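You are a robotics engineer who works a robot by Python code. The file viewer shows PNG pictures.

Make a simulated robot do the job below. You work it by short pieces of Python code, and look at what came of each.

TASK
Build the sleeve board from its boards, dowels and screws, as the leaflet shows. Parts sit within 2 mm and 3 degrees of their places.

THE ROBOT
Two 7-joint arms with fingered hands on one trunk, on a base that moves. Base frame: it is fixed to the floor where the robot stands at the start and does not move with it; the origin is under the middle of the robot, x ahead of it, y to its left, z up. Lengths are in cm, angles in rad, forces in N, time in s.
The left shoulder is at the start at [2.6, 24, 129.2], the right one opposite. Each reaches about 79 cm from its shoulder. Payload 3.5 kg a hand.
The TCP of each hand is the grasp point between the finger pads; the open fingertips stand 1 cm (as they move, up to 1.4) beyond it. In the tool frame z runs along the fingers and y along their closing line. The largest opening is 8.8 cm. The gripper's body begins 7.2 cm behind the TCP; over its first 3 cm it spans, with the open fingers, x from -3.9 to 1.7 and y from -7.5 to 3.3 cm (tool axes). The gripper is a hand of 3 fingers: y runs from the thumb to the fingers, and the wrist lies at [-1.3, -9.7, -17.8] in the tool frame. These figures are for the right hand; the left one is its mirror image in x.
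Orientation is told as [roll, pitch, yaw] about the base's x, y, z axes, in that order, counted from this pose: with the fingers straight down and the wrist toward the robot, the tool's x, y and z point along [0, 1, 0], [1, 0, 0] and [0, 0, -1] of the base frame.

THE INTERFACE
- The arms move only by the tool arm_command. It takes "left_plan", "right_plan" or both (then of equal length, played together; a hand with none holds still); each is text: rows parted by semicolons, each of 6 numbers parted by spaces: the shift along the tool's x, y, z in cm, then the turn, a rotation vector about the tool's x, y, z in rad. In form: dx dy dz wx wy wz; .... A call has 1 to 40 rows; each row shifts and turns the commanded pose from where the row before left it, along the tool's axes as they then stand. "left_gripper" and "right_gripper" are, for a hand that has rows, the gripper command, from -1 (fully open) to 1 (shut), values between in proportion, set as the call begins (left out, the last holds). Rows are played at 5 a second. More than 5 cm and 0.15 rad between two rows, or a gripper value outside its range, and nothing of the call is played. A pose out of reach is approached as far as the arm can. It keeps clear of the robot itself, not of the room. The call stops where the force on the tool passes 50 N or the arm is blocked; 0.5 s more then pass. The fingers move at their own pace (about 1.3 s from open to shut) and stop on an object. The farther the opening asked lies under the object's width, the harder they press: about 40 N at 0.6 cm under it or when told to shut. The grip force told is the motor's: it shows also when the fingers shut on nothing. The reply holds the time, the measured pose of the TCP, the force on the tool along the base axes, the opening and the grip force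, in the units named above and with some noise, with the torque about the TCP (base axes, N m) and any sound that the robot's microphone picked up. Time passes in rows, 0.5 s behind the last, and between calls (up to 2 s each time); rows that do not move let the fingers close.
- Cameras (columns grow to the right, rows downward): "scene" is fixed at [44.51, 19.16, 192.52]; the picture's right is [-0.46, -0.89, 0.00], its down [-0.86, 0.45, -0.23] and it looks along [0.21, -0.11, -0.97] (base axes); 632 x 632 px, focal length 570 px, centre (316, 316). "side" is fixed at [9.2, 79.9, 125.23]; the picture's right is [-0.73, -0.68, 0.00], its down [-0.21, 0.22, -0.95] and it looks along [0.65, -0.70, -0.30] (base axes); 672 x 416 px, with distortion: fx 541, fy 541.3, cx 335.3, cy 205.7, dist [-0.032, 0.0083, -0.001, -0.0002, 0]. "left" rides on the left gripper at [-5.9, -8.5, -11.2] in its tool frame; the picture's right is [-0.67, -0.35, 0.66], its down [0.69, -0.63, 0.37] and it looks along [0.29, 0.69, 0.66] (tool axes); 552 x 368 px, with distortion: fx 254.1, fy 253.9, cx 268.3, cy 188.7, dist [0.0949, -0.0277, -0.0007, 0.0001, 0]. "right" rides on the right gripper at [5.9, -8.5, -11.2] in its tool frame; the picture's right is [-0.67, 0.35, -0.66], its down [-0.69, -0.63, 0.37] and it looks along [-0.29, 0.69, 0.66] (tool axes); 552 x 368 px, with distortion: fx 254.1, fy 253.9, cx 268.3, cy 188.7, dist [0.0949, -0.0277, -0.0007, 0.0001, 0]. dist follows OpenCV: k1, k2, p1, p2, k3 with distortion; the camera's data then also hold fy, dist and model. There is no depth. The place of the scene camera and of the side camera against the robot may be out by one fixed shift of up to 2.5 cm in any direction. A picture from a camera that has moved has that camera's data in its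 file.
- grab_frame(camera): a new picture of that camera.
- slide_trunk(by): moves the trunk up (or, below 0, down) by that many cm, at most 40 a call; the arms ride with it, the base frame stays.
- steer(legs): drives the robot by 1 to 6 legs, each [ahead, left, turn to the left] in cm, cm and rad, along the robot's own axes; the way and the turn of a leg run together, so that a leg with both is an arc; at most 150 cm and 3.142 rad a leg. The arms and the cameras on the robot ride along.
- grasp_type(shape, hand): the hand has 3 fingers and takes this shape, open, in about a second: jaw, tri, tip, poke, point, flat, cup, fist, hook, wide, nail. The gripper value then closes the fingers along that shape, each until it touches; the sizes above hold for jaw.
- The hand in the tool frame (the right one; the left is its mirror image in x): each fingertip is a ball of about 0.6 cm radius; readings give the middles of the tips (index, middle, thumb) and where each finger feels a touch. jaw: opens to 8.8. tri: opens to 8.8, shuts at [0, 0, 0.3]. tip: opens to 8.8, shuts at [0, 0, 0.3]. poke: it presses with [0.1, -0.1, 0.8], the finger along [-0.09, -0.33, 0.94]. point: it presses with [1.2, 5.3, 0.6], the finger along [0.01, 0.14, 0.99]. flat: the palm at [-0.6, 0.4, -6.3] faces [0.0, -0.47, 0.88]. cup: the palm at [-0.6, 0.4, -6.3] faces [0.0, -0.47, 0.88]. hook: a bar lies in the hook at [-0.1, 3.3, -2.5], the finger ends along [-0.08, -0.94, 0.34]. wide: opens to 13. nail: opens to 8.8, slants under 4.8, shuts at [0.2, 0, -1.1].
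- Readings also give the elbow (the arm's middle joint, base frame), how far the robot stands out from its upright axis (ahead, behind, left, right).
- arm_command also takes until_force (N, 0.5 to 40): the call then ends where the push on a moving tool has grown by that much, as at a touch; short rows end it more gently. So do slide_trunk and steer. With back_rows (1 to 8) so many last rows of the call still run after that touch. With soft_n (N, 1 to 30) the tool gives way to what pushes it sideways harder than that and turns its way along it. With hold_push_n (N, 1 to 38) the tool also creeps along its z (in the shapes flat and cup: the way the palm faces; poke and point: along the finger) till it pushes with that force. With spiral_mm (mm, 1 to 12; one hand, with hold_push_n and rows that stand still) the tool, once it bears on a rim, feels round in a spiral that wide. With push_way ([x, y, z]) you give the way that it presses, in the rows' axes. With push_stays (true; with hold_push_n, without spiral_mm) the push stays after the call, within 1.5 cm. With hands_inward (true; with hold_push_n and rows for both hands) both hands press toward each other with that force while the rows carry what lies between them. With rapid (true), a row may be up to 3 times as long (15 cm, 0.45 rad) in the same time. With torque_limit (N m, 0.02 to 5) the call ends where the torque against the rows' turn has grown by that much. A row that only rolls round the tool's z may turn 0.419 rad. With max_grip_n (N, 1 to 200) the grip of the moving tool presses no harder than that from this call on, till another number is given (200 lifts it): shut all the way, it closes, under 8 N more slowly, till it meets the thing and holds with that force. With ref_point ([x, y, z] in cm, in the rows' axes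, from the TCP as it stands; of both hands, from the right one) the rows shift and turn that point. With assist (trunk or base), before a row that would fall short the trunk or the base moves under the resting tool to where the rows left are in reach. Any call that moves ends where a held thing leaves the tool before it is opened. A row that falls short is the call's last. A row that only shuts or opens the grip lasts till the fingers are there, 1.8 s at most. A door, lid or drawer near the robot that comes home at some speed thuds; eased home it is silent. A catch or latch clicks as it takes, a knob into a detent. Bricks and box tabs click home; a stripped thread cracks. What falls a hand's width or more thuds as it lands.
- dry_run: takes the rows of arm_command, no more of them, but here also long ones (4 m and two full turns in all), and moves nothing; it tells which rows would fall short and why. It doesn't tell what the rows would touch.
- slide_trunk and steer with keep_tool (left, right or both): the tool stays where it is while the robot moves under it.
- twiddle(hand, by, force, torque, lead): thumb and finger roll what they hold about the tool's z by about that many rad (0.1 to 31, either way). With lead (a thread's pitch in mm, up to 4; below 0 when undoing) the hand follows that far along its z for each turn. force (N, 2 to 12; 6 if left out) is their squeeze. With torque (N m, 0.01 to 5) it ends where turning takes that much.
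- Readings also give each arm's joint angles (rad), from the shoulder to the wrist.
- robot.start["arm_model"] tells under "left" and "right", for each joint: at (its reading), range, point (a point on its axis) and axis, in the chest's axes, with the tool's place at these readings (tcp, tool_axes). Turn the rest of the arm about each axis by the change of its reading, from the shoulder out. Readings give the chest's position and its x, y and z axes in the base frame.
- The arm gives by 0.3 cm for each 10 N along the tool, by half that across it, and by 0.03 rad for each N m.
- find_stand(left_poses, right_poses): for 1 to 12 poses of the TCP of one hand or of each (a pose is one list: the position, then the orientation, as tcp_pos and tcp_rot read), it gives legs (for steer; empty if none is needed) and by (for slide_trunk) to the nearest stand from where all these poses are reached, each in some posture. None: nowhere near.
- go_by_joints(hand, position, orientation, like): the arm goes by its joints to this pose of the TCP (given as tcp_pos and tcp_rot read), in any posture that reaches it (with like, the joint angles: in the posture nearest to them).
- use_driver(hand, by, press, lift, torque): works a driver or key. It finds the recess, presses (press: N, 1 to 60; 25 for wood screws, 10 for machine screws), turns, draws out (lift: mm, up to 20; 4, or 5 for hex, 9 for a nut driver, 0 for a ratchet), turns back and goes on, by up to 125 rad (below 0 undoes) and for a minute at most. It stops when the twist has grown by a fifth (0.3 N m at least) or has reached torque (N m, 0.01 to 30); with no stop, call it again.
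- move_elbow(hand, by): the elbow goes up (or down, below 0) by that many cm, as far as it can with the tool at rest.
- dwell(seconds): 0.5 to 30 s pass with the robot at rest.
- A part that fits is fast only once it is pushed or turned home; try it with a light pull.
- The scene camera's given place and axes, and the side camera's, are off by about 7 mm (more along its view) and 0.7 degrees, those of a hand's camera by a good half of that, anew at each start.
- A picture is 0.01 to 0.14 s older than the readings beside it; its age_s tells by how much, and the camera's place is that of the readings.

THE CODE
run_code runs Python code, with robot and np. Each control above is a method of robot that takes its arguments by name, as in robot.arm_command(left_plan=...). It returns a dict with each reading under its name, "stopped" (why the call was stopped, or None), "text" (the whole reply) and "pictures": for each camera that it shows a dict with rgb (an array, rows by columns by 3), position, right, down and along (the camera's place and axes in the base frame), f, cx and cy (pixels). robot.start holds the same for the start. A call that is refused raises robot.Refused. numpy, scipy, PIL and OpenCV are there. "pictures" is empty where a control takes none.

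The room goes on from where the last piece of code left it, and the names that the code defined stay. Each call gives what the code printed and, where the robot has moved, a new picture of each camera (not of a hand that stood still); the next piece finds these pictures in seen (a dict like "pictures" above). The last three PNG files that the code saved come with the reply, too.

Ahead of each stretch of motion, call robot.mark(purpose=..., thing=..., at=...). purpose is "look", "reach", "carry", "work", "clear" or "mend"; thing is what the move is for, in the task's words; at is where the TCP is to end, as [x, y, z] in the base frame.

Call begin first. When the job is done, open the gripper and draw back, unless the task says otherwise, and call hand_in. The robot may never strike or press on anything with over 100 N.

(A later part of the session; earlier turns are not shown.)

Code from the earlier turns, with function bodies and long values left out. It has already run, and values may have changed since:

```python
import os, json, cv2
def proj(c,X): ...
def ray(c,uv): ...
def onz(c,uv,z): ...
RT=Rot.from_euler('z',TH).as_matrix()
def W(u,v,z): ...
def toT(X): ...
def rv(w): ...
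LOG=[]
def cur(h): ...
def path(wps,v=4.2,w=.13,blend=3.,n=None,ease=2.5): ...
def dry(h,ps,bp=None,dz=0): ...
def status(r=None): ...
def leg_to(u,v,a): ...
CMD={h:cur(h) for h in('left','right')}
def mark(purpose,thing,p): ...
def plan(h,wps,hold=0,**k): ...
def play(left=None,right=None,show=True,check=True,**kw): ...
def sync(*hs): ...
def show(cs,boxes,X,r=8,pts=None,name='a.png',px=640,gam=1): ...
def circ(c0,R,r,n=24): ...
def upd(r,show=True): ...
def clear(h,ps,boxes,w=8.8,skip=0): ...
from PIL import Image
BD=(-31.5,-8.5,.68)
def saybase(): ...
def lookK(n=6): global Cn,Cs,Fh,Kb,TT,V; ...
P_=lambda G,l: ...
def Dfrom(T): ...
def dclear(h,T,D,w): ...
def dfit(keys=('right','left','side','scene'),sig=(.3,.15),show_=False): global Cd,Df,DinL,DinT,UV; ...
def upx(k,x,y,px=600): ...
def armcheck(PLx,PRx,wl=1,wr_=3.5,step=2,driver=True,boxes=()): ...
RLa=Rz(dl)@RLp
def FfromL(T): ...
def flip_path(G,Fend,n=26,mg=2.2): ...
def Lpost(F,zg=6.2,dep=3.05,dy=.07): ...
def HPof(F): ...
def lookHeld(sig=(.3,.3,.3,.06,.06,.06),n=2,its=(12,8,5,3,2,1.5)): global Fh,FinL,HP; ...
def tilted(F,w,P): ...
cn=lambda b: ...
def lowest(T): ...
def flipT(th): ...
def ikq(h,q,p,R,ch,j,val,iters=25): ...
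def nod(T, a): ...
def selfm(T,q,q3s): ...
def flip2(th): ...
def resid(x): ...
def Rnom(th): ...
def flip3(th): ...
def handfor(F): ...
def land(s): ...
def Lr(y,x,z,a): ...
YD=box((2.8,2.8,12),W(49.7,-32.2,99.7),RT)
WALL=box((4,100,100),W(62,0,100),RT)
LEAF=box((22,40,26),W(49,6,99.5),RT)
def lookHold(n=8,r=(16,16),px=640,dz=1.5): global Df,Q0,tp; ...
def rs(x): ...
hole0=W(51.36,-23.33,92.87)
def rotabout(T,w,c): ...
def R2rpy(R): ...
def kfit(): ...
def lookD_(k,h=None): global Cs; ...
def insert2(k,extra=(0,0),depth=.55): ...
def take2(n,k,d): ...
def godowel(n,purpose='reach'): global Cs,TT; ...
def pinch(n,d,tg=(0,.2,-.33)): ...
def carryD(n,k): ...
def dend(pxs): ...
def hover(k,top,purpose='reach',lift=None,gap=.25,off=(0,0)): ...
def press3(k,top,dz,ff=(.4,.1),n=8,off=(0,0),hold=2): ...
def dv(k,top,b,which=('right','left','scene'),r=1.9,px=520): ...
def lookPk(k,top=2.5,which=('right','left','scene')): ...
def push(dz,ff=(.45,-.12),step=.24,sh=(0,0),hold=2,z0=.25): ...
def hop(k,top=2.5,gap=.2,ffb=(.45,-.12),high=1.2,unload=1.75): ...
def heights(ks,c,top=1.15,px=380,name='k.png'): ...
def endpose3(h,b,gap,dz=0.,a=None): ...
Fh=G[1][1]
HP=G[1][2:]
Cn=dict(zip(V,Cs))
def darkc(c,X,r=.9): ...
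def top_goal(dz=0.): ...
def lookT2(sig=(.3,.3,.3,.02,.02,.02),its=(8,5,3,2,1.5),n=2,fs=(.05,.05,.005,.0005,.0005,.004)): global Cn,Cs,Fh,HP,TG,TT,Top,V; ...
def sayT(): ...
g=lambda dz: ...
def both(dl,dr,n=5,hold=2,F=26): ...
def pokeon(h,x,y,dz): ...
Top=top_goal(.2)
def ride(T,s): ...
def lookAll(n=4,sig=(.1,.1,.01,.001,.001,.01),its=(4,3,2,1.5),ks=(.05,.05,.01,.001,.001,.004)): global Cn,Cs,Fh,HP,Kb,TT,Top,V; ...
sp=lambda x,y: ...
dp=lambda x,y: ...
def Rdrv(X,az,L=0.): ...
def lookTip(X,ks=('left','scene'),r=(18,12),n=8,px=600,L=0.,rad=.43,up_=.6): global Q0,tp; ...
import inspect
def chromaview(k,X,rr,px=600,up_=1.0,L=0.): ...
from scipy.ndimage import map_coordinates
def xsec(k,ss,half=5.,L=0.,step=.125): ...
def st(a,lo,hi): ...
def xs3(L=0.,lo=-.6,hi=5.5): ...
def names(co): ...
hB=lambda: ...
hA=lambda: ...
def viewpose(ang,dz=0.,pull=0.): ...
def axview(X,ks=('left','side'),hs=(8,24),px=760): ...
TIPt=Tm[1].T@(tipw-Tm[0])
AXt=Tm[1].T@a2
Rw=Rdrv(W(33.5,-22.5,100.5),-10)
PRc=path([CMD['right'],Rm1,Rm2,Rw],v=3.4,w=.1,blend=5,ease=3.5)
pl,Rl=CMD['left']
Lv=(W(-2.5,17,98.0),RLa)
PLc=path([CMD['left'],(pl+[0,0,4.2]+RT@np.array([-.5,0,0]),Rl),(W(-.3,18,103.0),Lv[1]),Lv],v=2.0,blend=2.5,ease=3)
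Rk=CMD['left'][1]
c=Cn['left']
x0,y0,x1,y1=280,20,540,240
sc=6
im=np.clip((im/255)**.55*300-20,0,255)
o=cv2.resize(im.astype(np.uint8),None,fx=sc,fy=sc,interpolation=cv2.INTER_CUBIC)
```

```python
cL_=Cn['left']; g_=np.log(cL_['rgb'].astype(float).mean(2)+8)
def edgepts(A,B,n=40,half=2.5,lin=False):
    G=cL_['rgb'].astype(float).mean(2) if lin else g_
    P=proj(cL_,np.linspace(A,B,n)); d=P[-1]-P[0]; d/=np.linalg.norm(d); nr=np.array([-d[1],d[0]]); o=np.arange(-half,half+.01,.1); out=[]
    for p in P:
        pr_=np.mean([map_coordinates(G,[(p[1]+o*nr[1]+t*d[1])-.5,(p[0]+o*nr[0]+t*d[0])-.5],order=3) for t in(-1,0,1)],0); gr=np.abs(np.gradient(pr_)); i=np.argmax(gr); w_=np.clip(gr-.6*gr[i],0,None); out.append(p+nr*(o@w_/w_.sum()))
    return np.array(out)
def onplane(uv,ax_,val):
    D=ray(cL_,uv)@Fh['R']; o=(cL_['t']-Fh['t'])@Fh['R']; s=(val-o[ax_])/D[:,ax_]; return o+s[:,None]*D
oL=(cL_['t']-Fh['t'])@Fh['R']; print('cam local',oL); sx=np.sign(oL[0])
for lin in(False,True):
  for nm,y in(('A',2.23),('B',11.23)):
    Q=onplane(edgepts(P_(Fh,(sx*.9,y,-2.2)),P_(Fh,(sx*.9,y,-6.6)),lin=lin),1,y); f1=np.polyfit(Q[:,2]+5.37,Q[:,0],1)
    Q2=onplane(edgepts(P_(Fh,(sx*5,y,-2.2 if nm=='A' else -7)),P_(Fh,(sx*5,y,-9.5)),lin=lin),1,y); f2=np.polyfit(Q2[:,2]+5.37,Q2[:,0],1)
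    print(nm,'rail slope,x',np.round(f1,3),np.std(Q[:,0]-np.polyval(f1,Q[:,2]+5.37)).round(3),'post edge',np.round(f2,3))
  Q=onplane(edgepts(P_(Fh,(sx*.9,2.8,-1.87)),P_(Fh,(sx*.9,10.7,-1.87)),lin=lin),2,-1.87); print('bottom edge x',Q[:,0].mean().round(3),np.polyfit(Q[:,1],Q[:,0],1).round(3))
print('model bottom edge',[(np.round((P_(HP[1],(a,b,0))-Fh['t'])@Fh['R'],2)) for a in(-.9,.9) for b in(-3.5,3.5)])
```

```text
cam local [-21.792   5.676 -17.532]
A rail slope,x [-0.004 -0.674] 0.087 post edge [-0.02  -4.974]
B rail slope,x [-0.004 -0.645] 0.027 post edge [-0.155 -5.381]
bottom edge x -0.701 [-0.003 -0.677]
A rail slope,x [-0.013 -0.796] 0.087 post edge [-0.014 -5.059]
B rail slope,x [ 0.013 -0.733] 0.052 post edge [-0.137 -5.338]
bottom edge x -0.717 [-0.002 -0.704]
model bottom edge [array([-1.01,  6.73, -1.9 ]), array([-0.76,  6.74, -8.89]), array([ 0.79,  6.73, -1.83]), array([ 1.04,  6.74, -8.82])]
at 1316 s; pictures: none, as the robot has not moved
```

```python
Rh=Rdrv(hole0+[0,0,1.2],-20)
mark('carry','electric driver',Rh[0])
Rk=CMD['right'][1]
r=robot.steer(legs=[leg_to(*BD)],keep_tool='right'); upd(r,False); print(r.get('stopped')); sync(); status(); saybase()
Rm=Rdrv(hole0+[0,0,5]+RT@np.array([-3,0,0]),-18)
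PRc=path([CMD['right'],Rm,Rh],v=2.2,w=.06,blend=3,ease=4)
print(dry('right',PRc)); clear('right',PRc,dict(YD=YD,WALL=WALL,LEAF=LEAF),w=3.5)
```

```text
None
L [-18.226  28.004  97.55 ] dcmd [0. 0. 0.] [0. 0. 0.] F [0.5 0.1 0.1] M [-0.03  0.   -0.02] w 0.0 0.1
R [ 37.242 -23.788 117.82 ] dcmd [0. 0. 0.] [0. 0. 0.] F [-0.3 -0.6 -3.1] M [-0.02 -0.12  0.01] w 2.19 41.1
base [-31.562  -8.781] 0.675 [-36.9, 8.5]
every row is in reach
right fingertips at the last pose, as now bent (base frame): [[115.8, 8.7, 111.1], [115.8, 8.1, 112.5], [115.8, 6.6, 111.2]]
right {'YD': (5.5, 'row', 12, 'pt', 15), 'WALL': (3.6, 'row', 12, 'pt', 1), 'LEAF': (4.9, 'row', 11, 'pt', 10)}
at 1321 s; pictures: scene, left, side
```

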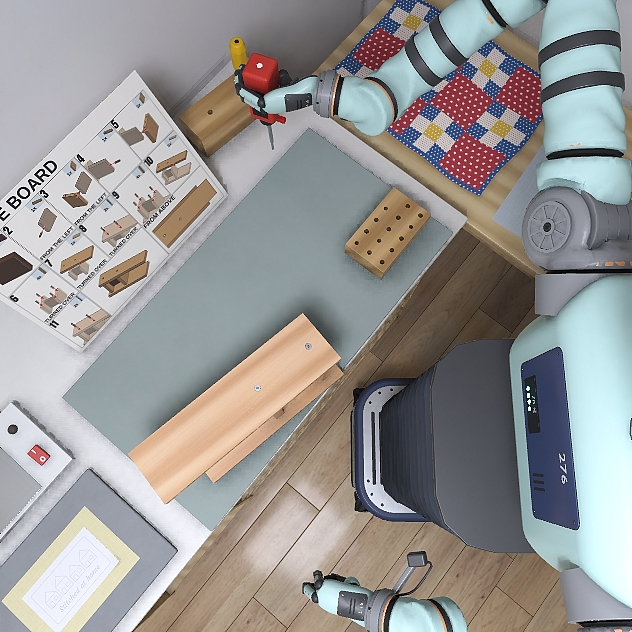

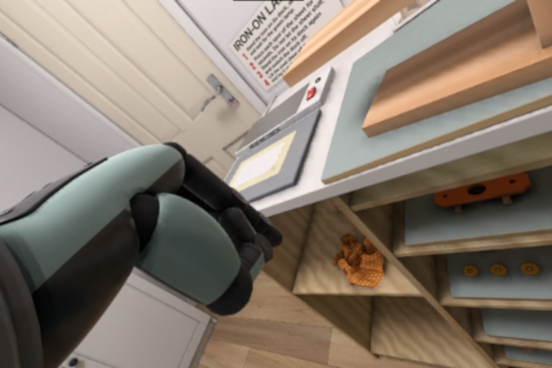

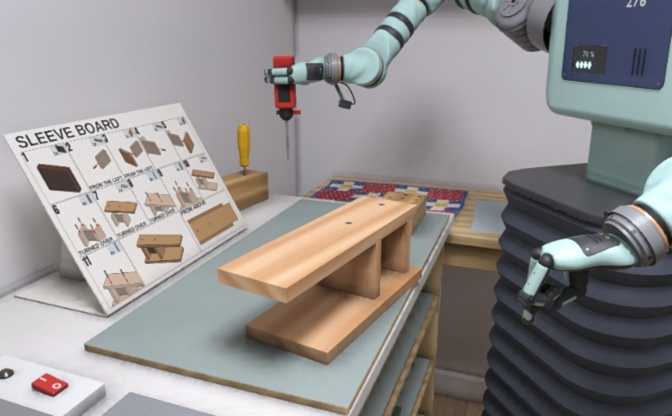

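```python
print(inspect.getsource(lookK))
lookK(16)
def xs2(L=0.,lo=-1,hi=9):
    ss=np.arange(lo,hi,(hi-lo)/150); out=[]
    for k in('scene','side'):
        A_,n_=xsec(k,ss,half=7,step=.125,L=L); A_=A_[::-1]; l_,h_=np.percentile(A_,1),np.percentile(A_,99)
        o=cv2.resize(st(A_,l_,h_).astype(np.uint8),None,fx=5,fy=5,interpolation=cv2.INTER_CUBIC); h,w=o.shape[:2]
        for s in np.arange(0,hi,.5): cv2.circle(o,(w//2,int(h*(1-(s-lo)/(hi-lo)))),3,(255,0,0),-1)
        out.append(o)
        Tm=cur('right'); tp=Tm[0]+Tm[1]@TIPt; P0=proj(Cn[k],tp)[0]; J=np.array([proj(Cn[k],tp+RT[:,j])[0]-P0 for j in range(3)]); d_=np.array([n_[1],-n_[0]])
        print(k,'lateral px/cm (u,v,z)',np.round(J@n_*40),'along (s units)',np.round(J@d_/(J[2]@d_),2))
    Image.fromarray(np.concatenate(out,1)).save('d2.png')
xs2()
```

```text
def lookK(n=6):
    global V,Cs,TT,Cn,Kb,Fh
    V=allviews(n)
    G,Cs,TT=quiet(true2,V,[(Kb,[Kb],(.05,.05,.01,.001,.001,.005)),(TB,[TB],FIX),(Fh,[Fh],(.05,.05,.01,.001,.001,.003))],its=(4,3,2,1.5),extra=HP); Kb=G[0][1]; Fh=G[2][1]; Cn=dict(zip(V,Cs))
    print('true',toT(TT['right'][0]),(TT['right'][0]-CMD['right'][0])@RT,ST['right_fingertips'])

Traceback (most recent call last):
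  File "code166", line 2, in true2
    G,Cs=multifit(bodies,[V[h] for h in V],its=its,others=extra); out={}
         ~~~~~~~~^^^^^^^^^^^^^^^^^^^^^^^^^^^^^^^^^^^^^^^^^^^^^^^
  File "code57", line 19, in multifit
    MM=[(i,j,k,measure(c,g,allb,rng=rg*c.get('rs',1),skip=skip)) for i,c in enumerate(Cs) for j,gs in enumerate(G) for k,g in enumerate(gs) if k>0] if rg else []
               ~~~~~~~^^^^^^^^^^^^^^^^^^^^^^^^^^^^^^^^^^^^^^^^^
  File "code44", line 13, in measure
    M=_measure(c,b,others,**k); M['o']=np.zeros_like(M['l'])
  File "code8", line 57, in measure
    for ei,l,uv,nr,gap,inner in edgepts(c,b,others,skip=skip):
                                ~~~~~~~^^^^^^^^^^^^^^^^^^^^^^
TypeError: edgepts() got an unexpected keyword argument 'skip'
at 1321 s; pictures: none, as the robot has not moved
```

```python
import linecache,ast
def defs_of(name):
    out=[]
    for k in list(linecache.cache):
        if k.startswith('code'):
            src=''.join(linecache.getlines(k))
            try: tr=ast.parse(src)
            except Exception: continue
            for nd in tr.body:
                if isinstance(nd,ast.FunctionDef) and nd.name==name: out.append((k,ast.get_source_segment(src,nd)))
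    return out
for nm in('edgepts','onplane','xsec','st','axview','viewpose','names'): print(nm,[k for k,_ in defs_of(nm)])
ds=defs_of('edgepts'); print(ds[-2][0],ds[-2][1][:300])
```

```text
edgepts ['code8', 'code624']
onplane ['code624']
xsec ['code579']
st ['code579']
axview ['code613']
viewpose ['code602']
names ['code584']
code8 def edgepts(c,b,others=(),step=2.5,skip=None):
    out=[]; O=(c['t']-b['t'])@b['R']; H,Wd=c['rgb'].shape[:2]
    for ei,(ax_,a,s1,bb,s2) in enumerate(EDG):
        v1=s1*O[a]>b['d'][a]/2; v2=s2*O[bb]>b['d'][bb]/2
        if not(v1 or v2): continue
        e=np.zeros((2,3)); e[:,a]=s1*.5; e[:,bb]=s2*
at 1321 s; pictures: none, as the robot has not moved
```

```python
edgepts_sub=edgepts; exec(ds[0][1],globals())
lookK(16)
def xs2(L=0.,lo=-1,hi=9):
    ss=np.arange(lo,hi,(hi-lo)/150); out=[]
    for k in('scene','side'):
        A_,n_=xsec(k,ss,half=7,step=.125,L=L); A_=A_[::-1]; l_,h_=np.percentile(A_,1),np.percentile(A_,99)
        o=cv2.resize(st(A_,l_,h_).astype(np.uint8),None,fx=5,fy=5,interpolation=cv2.INTER_CUBIC); h,w=o.shape[:2]
        for s in np.arange(0,hi,.5): cv2.circle(o,(w//2,int(h*(1-(s-lo)/(hi-lo)))),3,(255,0,0),-1)
        out.append(o)
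        Tm=cur('right'); tp=Tm[0]+Tm[1]@TIPt; P0=proj(Cn[k],tp)[0]; J=np.array([proj(Cn[k],tp+RT[:,j])[0]-P0 for j in range(3)]); d_=np.array([n_[1],-n_[0]])
        print(k,'lateral px/cm (u,v,z)',np.round(J@n_*40),'along (s units)',np.round(J@d_/(J[2]@d_),2))
    Image.fromarray(np.concatenate(out,1)).save('d2.png')
xs2()
```

```text
true [ 37.242 -23.788 117.82 ] [-0. -0.  0.] [[0.54, 1.53, 0.03], [-0.79, 0.93, -0.12], [0.37, -0.58, -0.22]]
scene lateral px/cm (u,v,z) [-152. -164.   -1.] along (s units) [ 1.25 -1.14  1.  ]
side lateral px/cm (u,v,z) [-165.  -78.   -1.] along (s units) [ 0.09 -0.2   1.  ]
at 1321 s; pictures: d2.png
```

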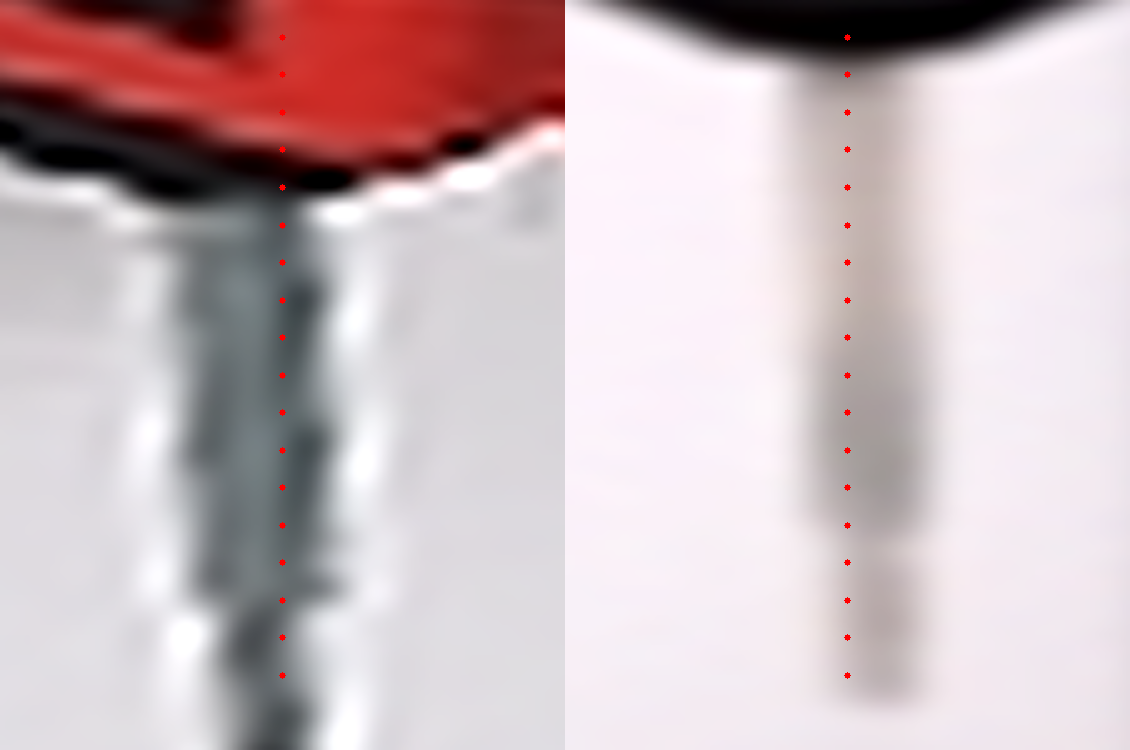

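```python
Tm=cur('right'); TIPt=TIPt+Tm[1].T@(RT@np.array([-.39,.44,-.2])); a2=Tm[1]@AXt+RT@np.array([.012,.012,0]); AXt=Tm[1].T@(a2/np.linalg.norm(a2))
Rh=Rdrv(hole0+[0,0,.9],-20); Rm=Rdrv(hole0+[0,0,4.5]+RT@np.array([-3,0,0]),-18)
PRc=path([CMD['right'],Rm,Rh],v=2.0,w=.06,blend=3,ease=4)
r=play(right=PRc+[PRc[-1]])
def lookH2(n=16,r=(16,16),px=640,dz=1.5):
    lookK(n); Tm=cur('right'); ax=Tm[1]@AXt; tp=Tm[0]+Tm[1]@TIPt; ims=[]
    for k,rr in zip(('scene','side'),r):
        c=Cn[k]; uv=proj(c,hole0+[0,0,dz])[0]; q=(int(uv[0]-rr),int(uv[1]-rr)); sc=px/(2*rr); Q0[k]=(np.array(q,float),sc)
        im=c['rgb'][q[1]:q[1]+2*rr,q[0]:q[0]+2*rr].astype(float); lo,hi=np.percentile(im,.5),np.percentile(im,99.7); im=np.clip((im-lo)/(hi-lo),0,1)*255
        o=cv2.resize(im.astype(np.uint8),(px,px),interpolation=cv2.INTER_CUBIC); f=lambda p:(int((p[0]-q[0])*sc),int((p[1]-q[1])*sc))
        for p in proj(c,np.array([tp+ax*s for s in np.arange(0,6.1,.5)])): cv2.circle(o,f(p),2,(255,0,0),-1)
        for p in proj(c,circ(hole0,np.eye(3),.5,16)): cv2.circle(o,f(p),1,(0,0,255),-1)
        for p in proj(c,np.array([hole0+[0,0,s] for s in np.arange(0,5.1,.5)])): cv2.circle(o,f(p),2,(0,255,0),-1)
        ims.append(o)
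    Image.fromarray(np.concatenate(ims,1)).save('d1.png'); print('model tip',toT(tp),'axis',ax@RT)
lookH2(); xs2()
```

```text
L [-18.186  27.997  97.57 ] dcmd [ 0.041 -0.006  0.02 ] [0. 0. 0.] F [ 0.3 -0.1  0.5] M [ 0.01 -0.01 -0.02] w 0.0 0.0
R [ 54.474 -25.376 111.77 ] dcmd [-0.264  0.128  0.354] [-0.004  0.003  0.004] F [-0.4 -0.8 -3.6] M [-0.03 -0.09  0.  ] w 2.17 40.0
  > right_touch: [[0.83, 2.93, -3.04], [-1.05, 3.03, -3.05], [0.31, -0.74, -1.06]]
  > right joints allow a turn about the tool's z of: [1.745, -2.793]
  > stops so far: 1, the hardest at 77 N
true [ 54.474 -25.376 111.77 ] [-0.264  0.128  0.354] [[0.49, 1.5, 0.02], [-0.88, 0.84, -0.07], [0.28, -0.66, -0.31]]
model tip [ 51.034 -23.292  94.126] axis [0.003 0.004 1.   ]
scene lateral px/cm (u,v,z) [-111. -174.    1.] along (s units) [ 1.24 -0.73  1.  ]
side lateral px/cm (u,v,z) [-146.  -94.    1.] along (s units) [ 0.15 -0.2   1.  ]
at 1325 s; pictures: scene, right, side, d1.png, d2.png
```

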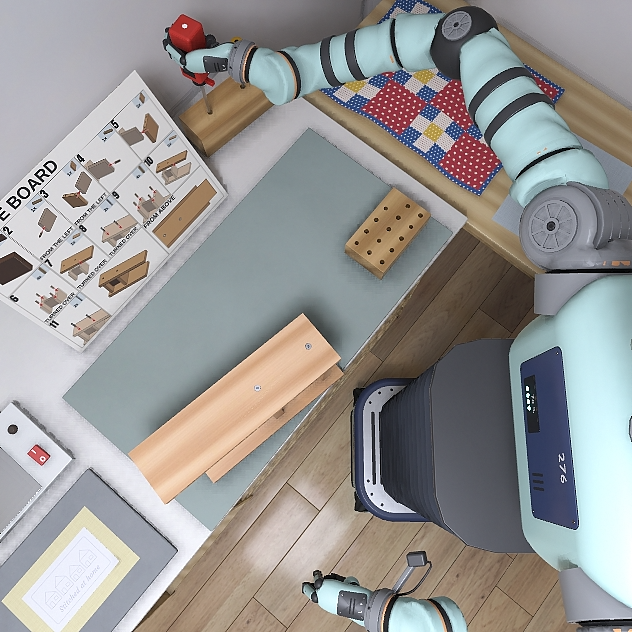

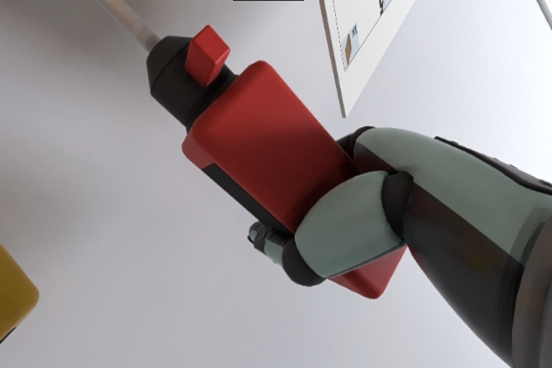

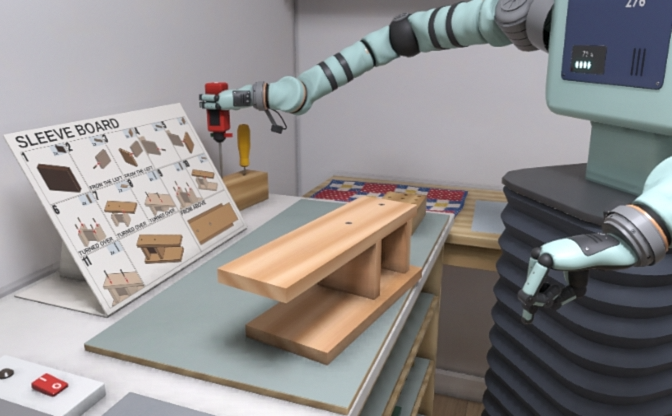

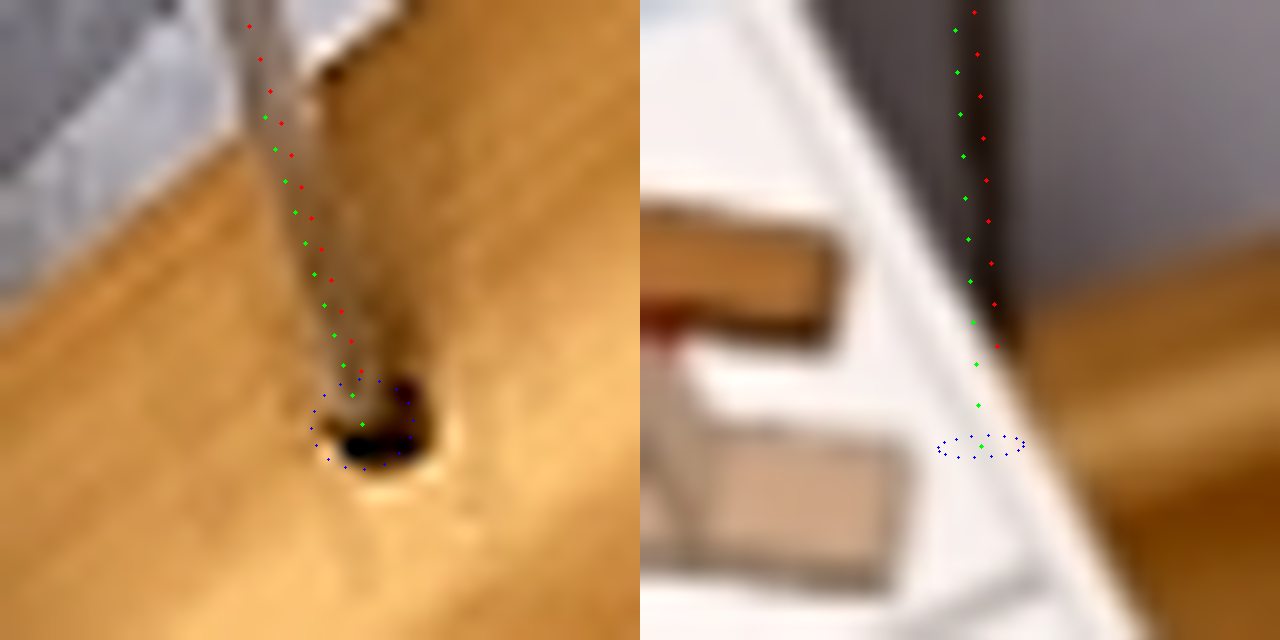

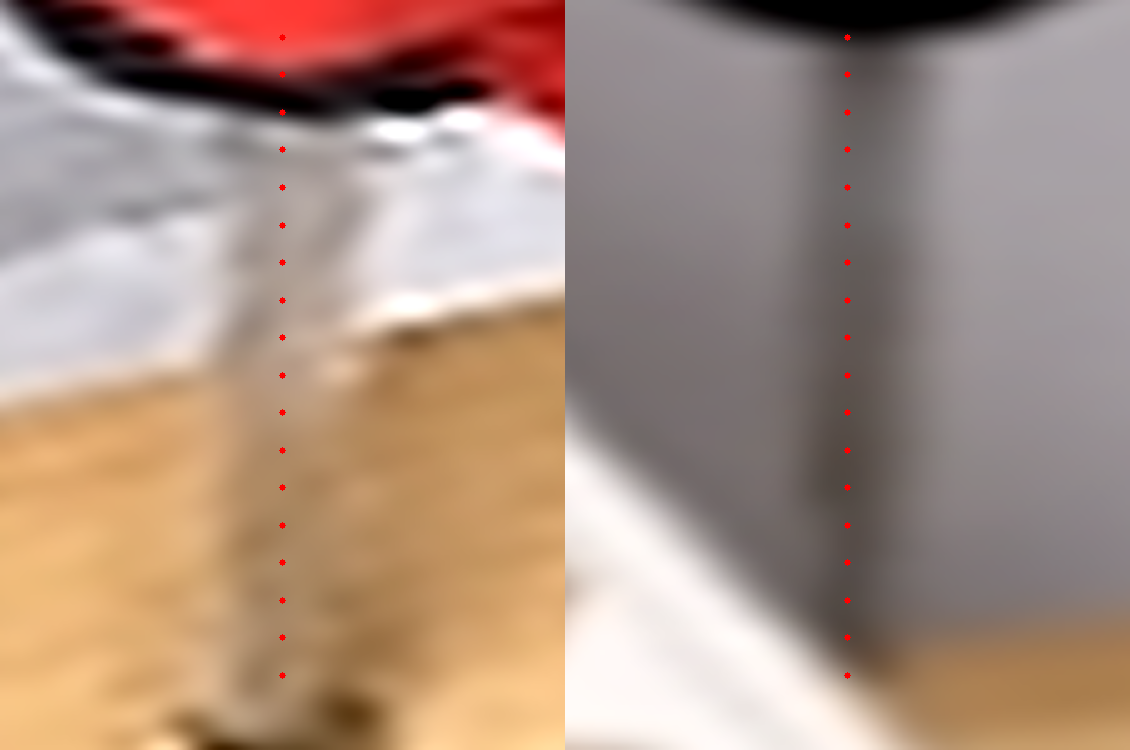

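```python
hole1=onz(Cn['scene'],upx('scene',378,427,640),92.87); hole1=np.array(hole1).reshape(-1)[:3]; print(toT(hole1))
Tm=cur('right'); TIPt=TIPt+Tm[1].T@(RT@np.array([-.12,.16,0])); tp=Tm[0]+Tm[1]@TIPt
d=hole1-tp; d[2]=0; print(d@RT)
pr,Rr=CMD['right']; Ta=(pr+d+[0,0,-.5],Rr); Tb=(pr+d+[0,0,-2.0],Rr)
r=play(right=plan('right',[Ta,Tb],v=.3,blend=.2,hold=1),until_force=4)
hole0=hole1
lookH2(); xs2()
```

```text
[ 51.223 -23.408  92.87 ]
[ 0.309 -0.276  0.   ]
L [-18.025  27.94   97.55 ] dcmd [ 0.201 -0.064  0.   ] [0. 0. 0.] F [ 0.3 -0.5 -0.4] M [ 0.01  0.04 -0.01] w 0.0 0.1
R [ 54.737 -25.651 109.52 ] dcmd [-0.309  0.129  0.104] [-0.004  0.003  0.004] F [ 0.9  0.7 -3.3] M [-0.02 -0.09 -0.02] w 2.2 40.0
  > right_touch: [[0.86, 2.87, -3.01], [-1.03, 2.97, -3.15], [0.32, -0.84, -1.1]]
  > right joints allow a turn about the tool's z of: [1.396, -2.618]
  > stops so far: 1, the hardest at 77 N
true [ 54.737 -25.651 109.52 ] [-0.309  0.129  0.104] [[0.49, 1.5, 0.02], [-0.88, 0.84, -0.07], [0.28, -0.66, -0.31]]
model tip [ 51.177 -23.407  91.876] axis [0.003 0.004 1.   ]
scene lateral px/cm (u,v,z) [-109. -170.    1.] along (s units) [ 1.26 -0.75  1.  ]
side lateral px/cm (u,v,z) [-145.  -93.    1.] along (s units) [ 0.15 -0.22  1.  ]
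at 1327 s; pictures: scene, right, side, d1.png, d2.png
```

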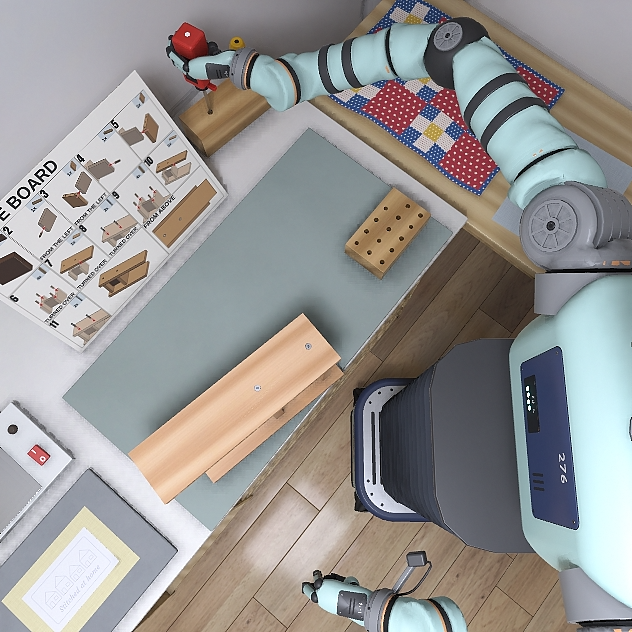

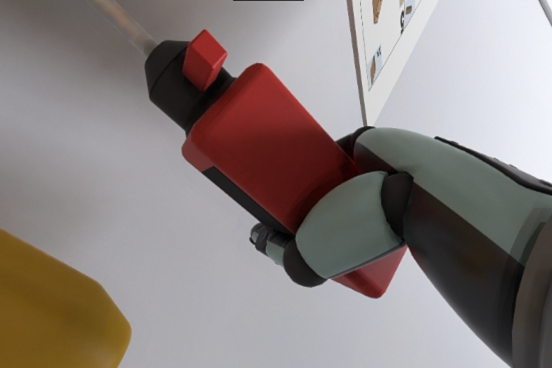

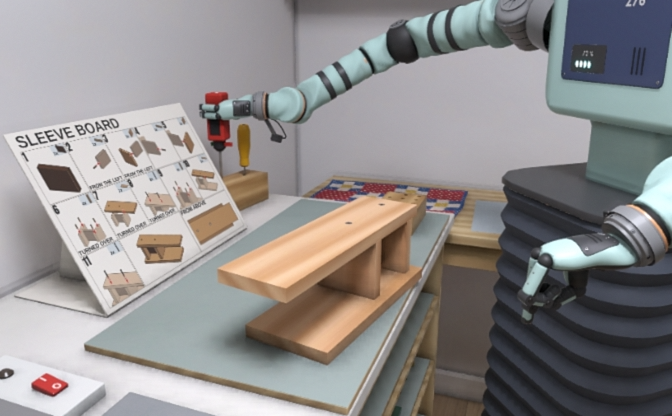

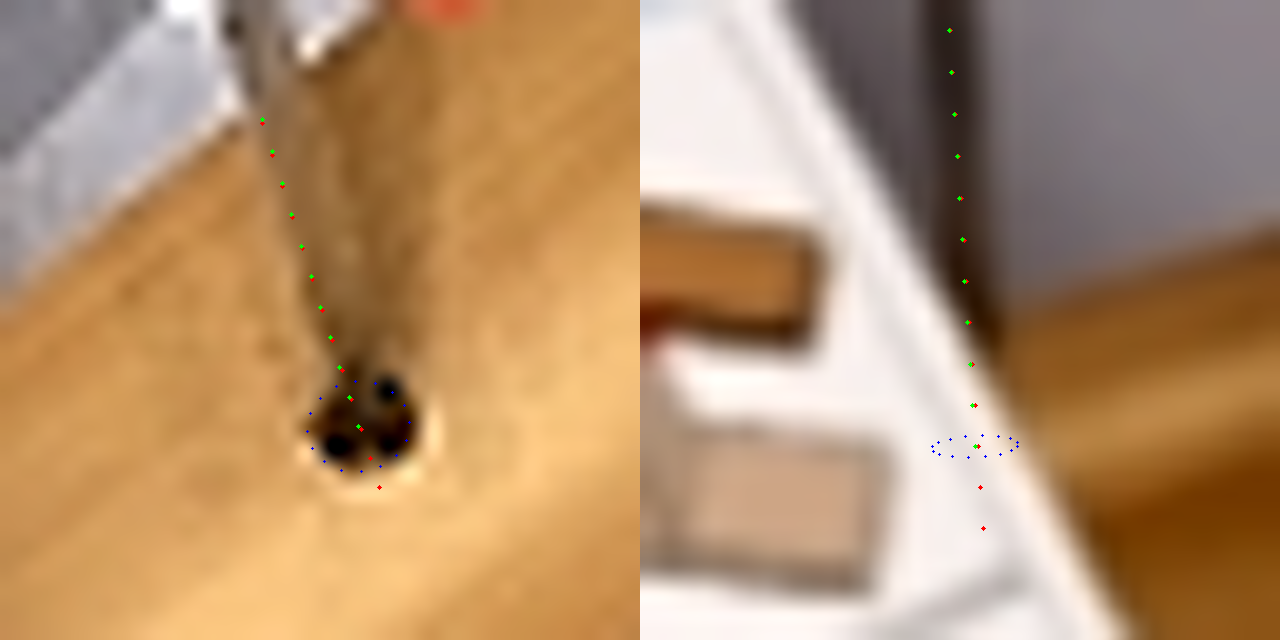

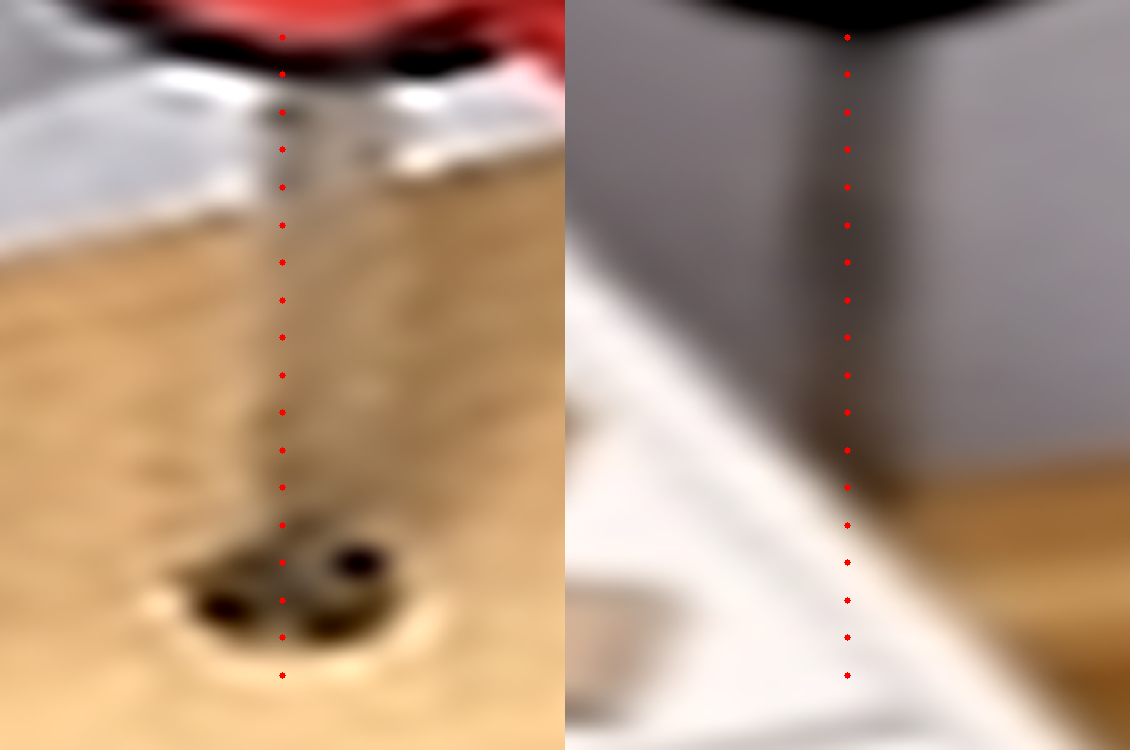

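```python
pr,Rr=CMD['right']; d=RT@np.array([-.02,.17,0]); Ta=(pr+d+[0,0,-.2],Rr); Tb=(pr+d+[0,0,-5.9],Rr)
r=play(right=[Ta]+path([Ta,Tb],v=.4)+[Tb],until_force=4)
lookH2(); xs2()
```

```text
STOPPED: stopped in row 18 (right hand): the force on the tool changed by as much as was asked; the commanded pose now lies on the row's line, as far along as the tool got
L [-18.03   27.953  97.55 ] dcmd [ 0.196 -0.051  0.   ] [0. 0. 0.] F [ 0.7 -1.5  0.1] M [0.   0.   0.01] w 0.0 0.0
R [ 54.792 -25.599 104.07 ] dcmd [-0.234  0.012  0.554] [-0.004  0.004  0.004] F [ 1.   0.1 -1.5] M [-0.   -0.13  0.  ] w 2.2 40.0
  > right_touch: [[0.86, 2.88, -3.0], [-0.9, 2.96, -3.14], [0.39, -0.85, -1.12]]
  > right joints allow a turn about the tool's z of: [0.873, -2.269]
  > stops so far: 1, the hardest at 77 N
  > stopped in row 18 (right hand): the force on the tool changed by as much as was asked; the commanded pose now lies on the row's line, as far along as the tool got
true [ 54.792 -25.599 104.07 ] [-0.234  0.012  0.554] [[0.49, 1.5, 0.02], [-0.78, 0.93, -0.04], [0.45, -0.56, -0.18]]
model tip [ 51.215 -23.348  86.43 ] axis [0.004 0.004 1.   ]
scene lateral px/cm (u,v,z) [-103. -163.    1.] along (s units) [ 1.33 -0.79  1.  ]
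side lateral px/cm (u,v,z) [-144.  -92.    1.] along (s units) [ 0.17 -0.26  1.  ]
at 1331 s; pictures: scene, right, side, d1.png, d2.png
```

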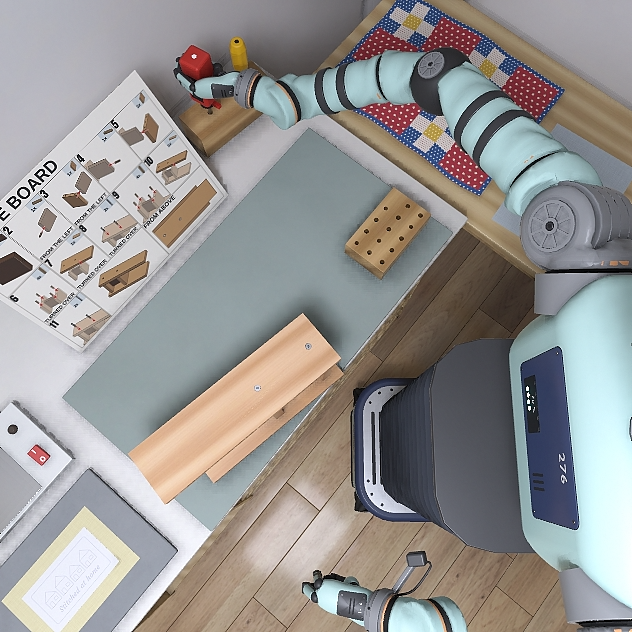

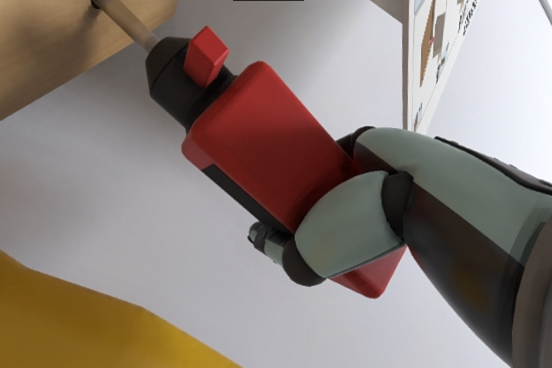

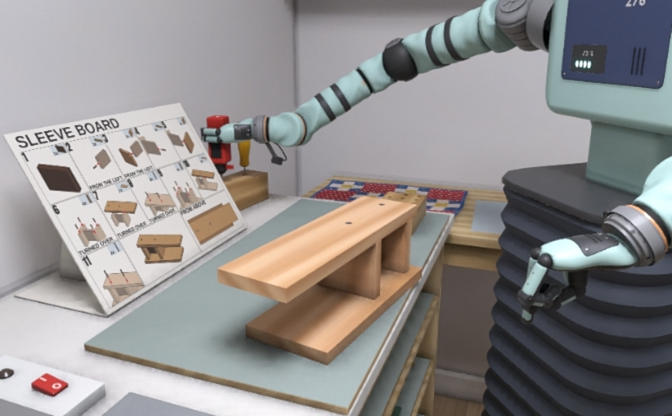

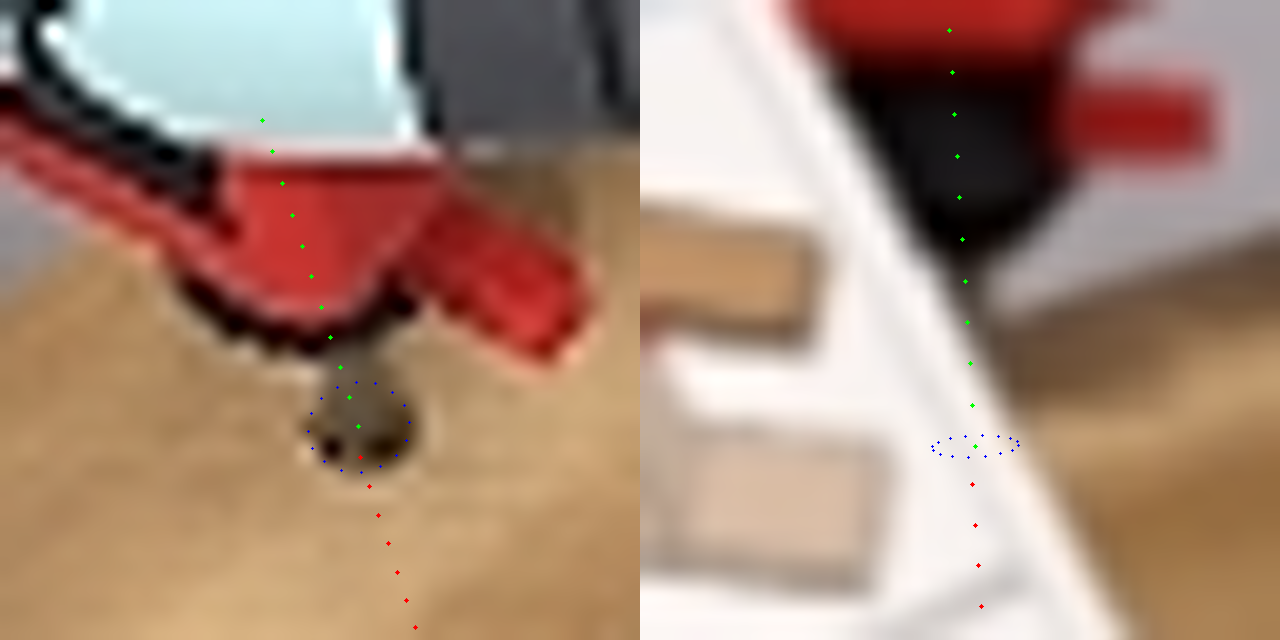

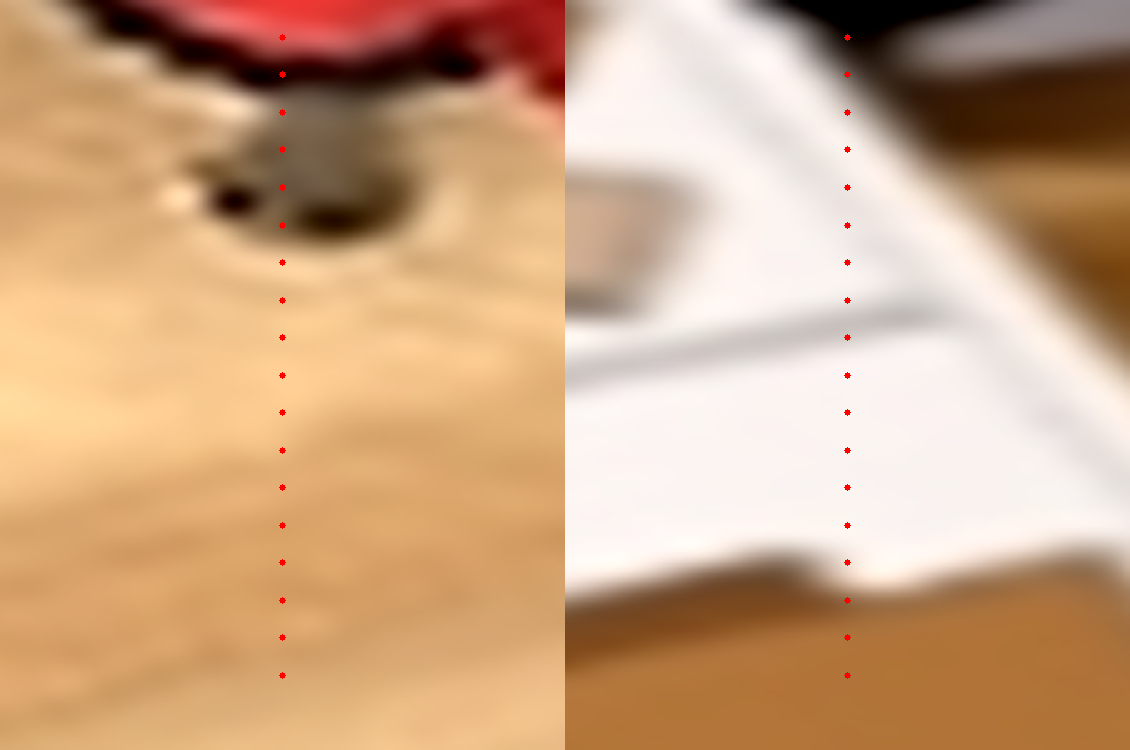

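```python
sync('right'); CMD['right']=(CMD['right'][0],Rr)
Df=Dfrom(cur('right')); dfit(('right','side','scene'),sig=(.3,.05),show_=False)
Tm=cur('right'); print('driver in tool',Tm[1].T@(Df['t']-Tm[0]),Df['d'])
for w in(7.8,8.4,8.8):
    for side in(0,.4):
        back=[(Tm[0]-Tm[1][:,2]*s+Tm[1][:,1]*side*min(1,s/2),Tm[1]) for s in np.arange(0,9.1,1)]
        print(w,side,np.round([dclear('right',T,Df,w) for T in back],1)); clear('right',back,dict(YD=YD,WALL=WALL,LEAF=LEAF),w=w)
for l in LOG:
    if 1029<l['clock']<1052: print(l['clock'],toT(np.array(l['right_tcp_pos'])),l['right_grip_width'],l.get('right_touch'),np.round(l['right_contact_force'],1))
```

```text
right tips on driver [[3.81, -0.6, 0.76], [3.49, -1.15, 2.0], [2.67, -2.33, 0.7]] in tool [[0.49, 1.5, 0.02], [-0.78, 0.93, -0.04], [0.45, -0.56, -0.18]]
   driver [ 51.497 -24.012 103.028] yaw 0.144 axis [ 0.02  -0.012  1.   ]
driver in tool [ 1.238  0.306 -3.583] [ 4.114  4.103 10.767]
7.8 0 [-0.5  0.4  1.   0.6  0.9  1.4  1.8  2.3  2.8  3.3]
right {'YD': (1.0, 'row', 2, 'pt', 2), 'WALL': (2.8, 'row', 0, 'pt', 1), 'LEAF': (2.6, 'row', 9, 'pt', 3)}
7.8 0.4 [-0.5  0.4  0.7  0.8  1.2  1.1  1.5  2.2  3.   3.7]
right {'YD': (1.1, 'row', 0, 'pt', 7), 'WALL': (2.8, 'row', 0, 'pt', 1), 'LEAF': (2.2, 'row', 9, 'pt', 3)}
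8.4 0 [-0.5  0.4  1.3  0.9  1.2  1.7  2.1  2.6  3.1  3.6]
right {'YD': (0.7, 'row', 2, 'pt', 2), 'WALL': (2.7, 'row', 0, 'pt', 1), 'LEAF': (2.3, 'row', 9, 'pt', 3)}
8.4 0.4 [-0.5  0.4  1.   1.1  1.5  1.4  1.7  2.4  3.2  3.9]
right {'YD': (0.9, 'row', 0, 'pt', 7), 'WALL': (2.7, 'row', 0, 'pt', 1), 'LEAF': (1.9, 'row', 9, 'pt', 3)}
8.8 0 [-0.5  0.4  1.3  1.1  1.4  1.9  2.2  2.8  3.3  3.7]
right {'YD': (0.5, 'row', 2, 'pt', 2), 'WALL': (2.6, 'row', 0, 'pt', 1), 'LEAF': (2.1, 'row', 9, 'pt', 3)}
8.8 0.4 [-0.5  0.4  1.2  1.3  1.7  1.6  1.9  2.5  3.3  4.1]
right {'YD': (0.7, 'row', 0, 'pt', 7), 'WALL': (2.6, 'row', 0, 'pt', 1), 'LEAF': (1.7, 'row', 9, 'pt', 3)}
1029.3 [ 54.519 -24.504 107.92 ] 3.44 [[0.61, 2.24, -2.13], [-1.13, 2.26, -2.14], [0.07, -1.89, -1.73]] [ 0.3 -1.   0.4]
1030.7 [ 54.56  -24.587 107.8  ] 3.46 [[0.55, 2.27, -2.1], [-1.12, 2.2, -2.07], [0.21, -1.96, -1.64]] [ 0.1 -0.6 -2.6]
1033.6 [ 54.464 -24.709 104.83 ] 3.46 [[0.73, 2.33, -2.12], [-0.99, 2.21, -2.13], [-0.05, -1.73, -1.73]] [ 0.1  0.9 -5.5]
1035.7 [ 54.437 -24.926 104.21 ] 3.46 [[0.75, 2.3, -2.11], [-1.05, 2.14, -2.05], [-0.04, -1.79, -1.72]] [ 1.3  1.1 -1.2]
1042.1 [ 25.536 -12.421 100.98 ] 8.05 None [ 0.2 -0.3  0. ]
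1045.5 [ 25.57  -12.392 101.01 ] 8.04 None [0.  0.4 1.6]
1048.2 [  8.853 -26.485 101.06 ] 8.04 None [-0.3  0.  -0.6]
1049.1 [  8.76  -26.652 101.03 ] 8.68 None [-0.4  0.3 -0.4]
1051.3 [  8.874 -26.82   92.82 ] 1.63 [None, [-1.08, 1.42, 0.95], [0.32, -1.85, 1.02]] [1.  0.8 2.2]
at 1331 s; pictures: none, as the robot has not moved
```

```python
pr,Rr=CMD['right']; zt,yt=Rr[:,2],Rr[:,1]
B1_=(pr-zt*2+yt*.3,Rr); B2_=(pr-zt*8.5+yt*.3,Rr); Rend=(W(27,-22.5,111),Rr)
PRc=path([CMD['right'],B1_,B2_],v=1.0,blend=.5,ease=2)[:-1]; 
full=path([CMD['right'],B1_,B2_,(W(39,-22.5,106),Rr),Rend],v=1.7,blend=2,ease=4)
clear('right',full,dict(YD=YD,WALL=WALL,LEAF=LEAF),w=7.8); print(np.round([dclear('right',T,Df,7.8) for T in full[:10]],1)); print(dry('right',full)[:80])
mark('clear','electric driver',Rend[0])
r=play(right=[CMD['right']]*4,right_gripper=1-2*7.8/8.8,check=False)
```

```text
right {'YD': (1.2, 'row', 0, 'pt', 7), 'WALL': (2.9, 'row', 0, 'pt', 1), 'LEAF': (2.4, 'row', 8, 'pt', 3)}
[-0.3  0.2  0.9  1.   1.1  1.9  3.1  3.7  4.6  5.8]
every row is in reach
right fingertips at the last pose, as now bent (base frame
L [-18.038  27.935  97.42 ] dcmd [ 0.188 -0.069 -0.13 ] [0. 0. 0.] F [-0.6 -0.8  0.8] M [0.   0.03 0.  ] w 0.0 0.1
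R [ 54.772 -25.569 104.05 ] dcmd [-0.02  0.03 -0.02] [-0.002  0.006  0.005] F [ 0.3  0.4 -0.2] M [ 0.01  0.01 -0.01] w 7.68 0.2
  > right joints allow a turn about the tool's z of: [0.873, -2.269]
  > stops so far: 1, the hardest at 77 N
at 1334 s; pictures: scene, right, side
```

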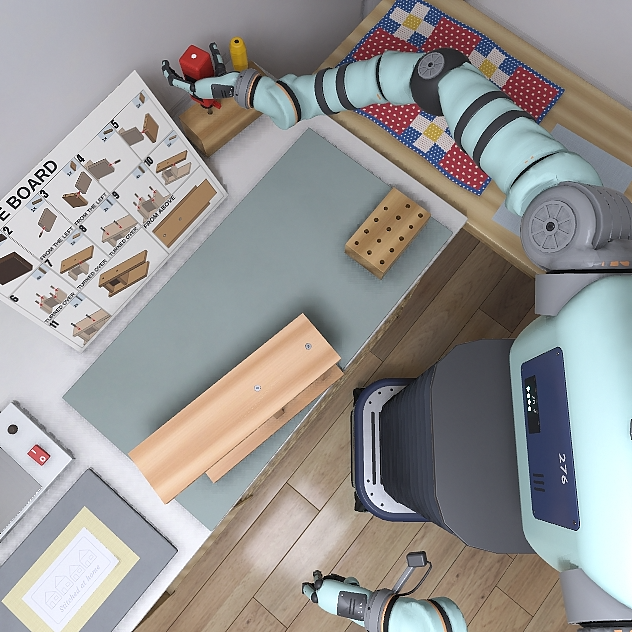

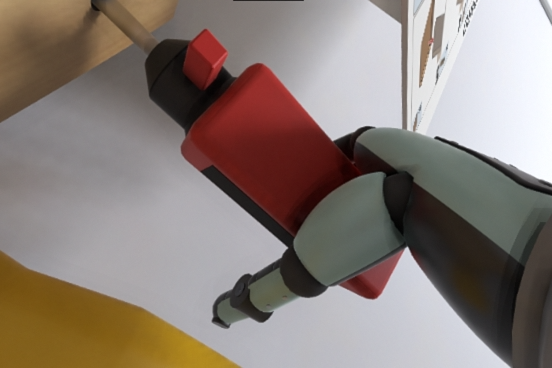

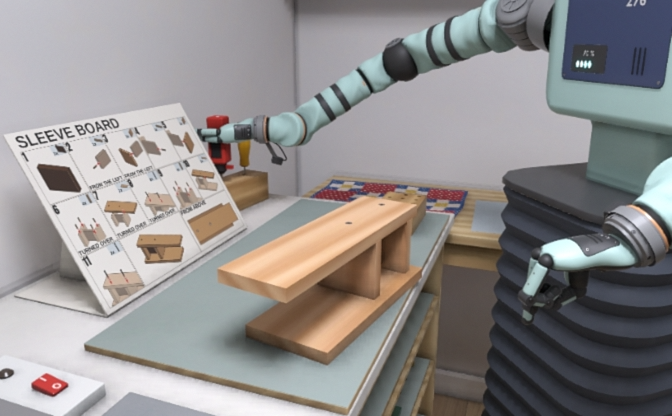

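```python
r=play(right=full)
r=robot.grasp_type(shape='jaw',hand='left'); upd(r,False); status(r)
```

```text
L [-18.104  27.908  97.44 ] dcmd [ 0.122 -0.096 -0.11 ] [0. 0. 0.] F [-0.1 -0.6 -0.6] M [0.02 0.01 0.01] w 0.0 0.0
R [ 26.963 -22.482 110.96 ] dcmd [-0.037  0.018 -0.04 ] [-0.003  0.003  0.003] F [-0.3 -0.1  0.2] M [-0.03  0.02 -0.02] w 7.68 0.1
  > right joints allow a turn about the tool's z of: [2.793, -3.491]
  > stops so far: 1, the hardest at 77 N
L [-18.091  27.913  97.44 ] dcmd [ 0.136 -0.09  -0.11 ] [0. 0. 0.] F [ 0.4  0.2 -0.1] M [-0.    0.02  0.03] w 7.93 0.1
R [ 26.963 -22.482 110.95 ] dcmd [-0.037  0.018 -0.05 ] [-0.003  0.003  0.003] F [ 0.5 -0.2 -0.3] M [ 0.01 -0.    0.01] w 7.68 0.1
  > stops so far: 1, the hardest at 77 N
at 1340 s; pictures: scene, right, left, side
```

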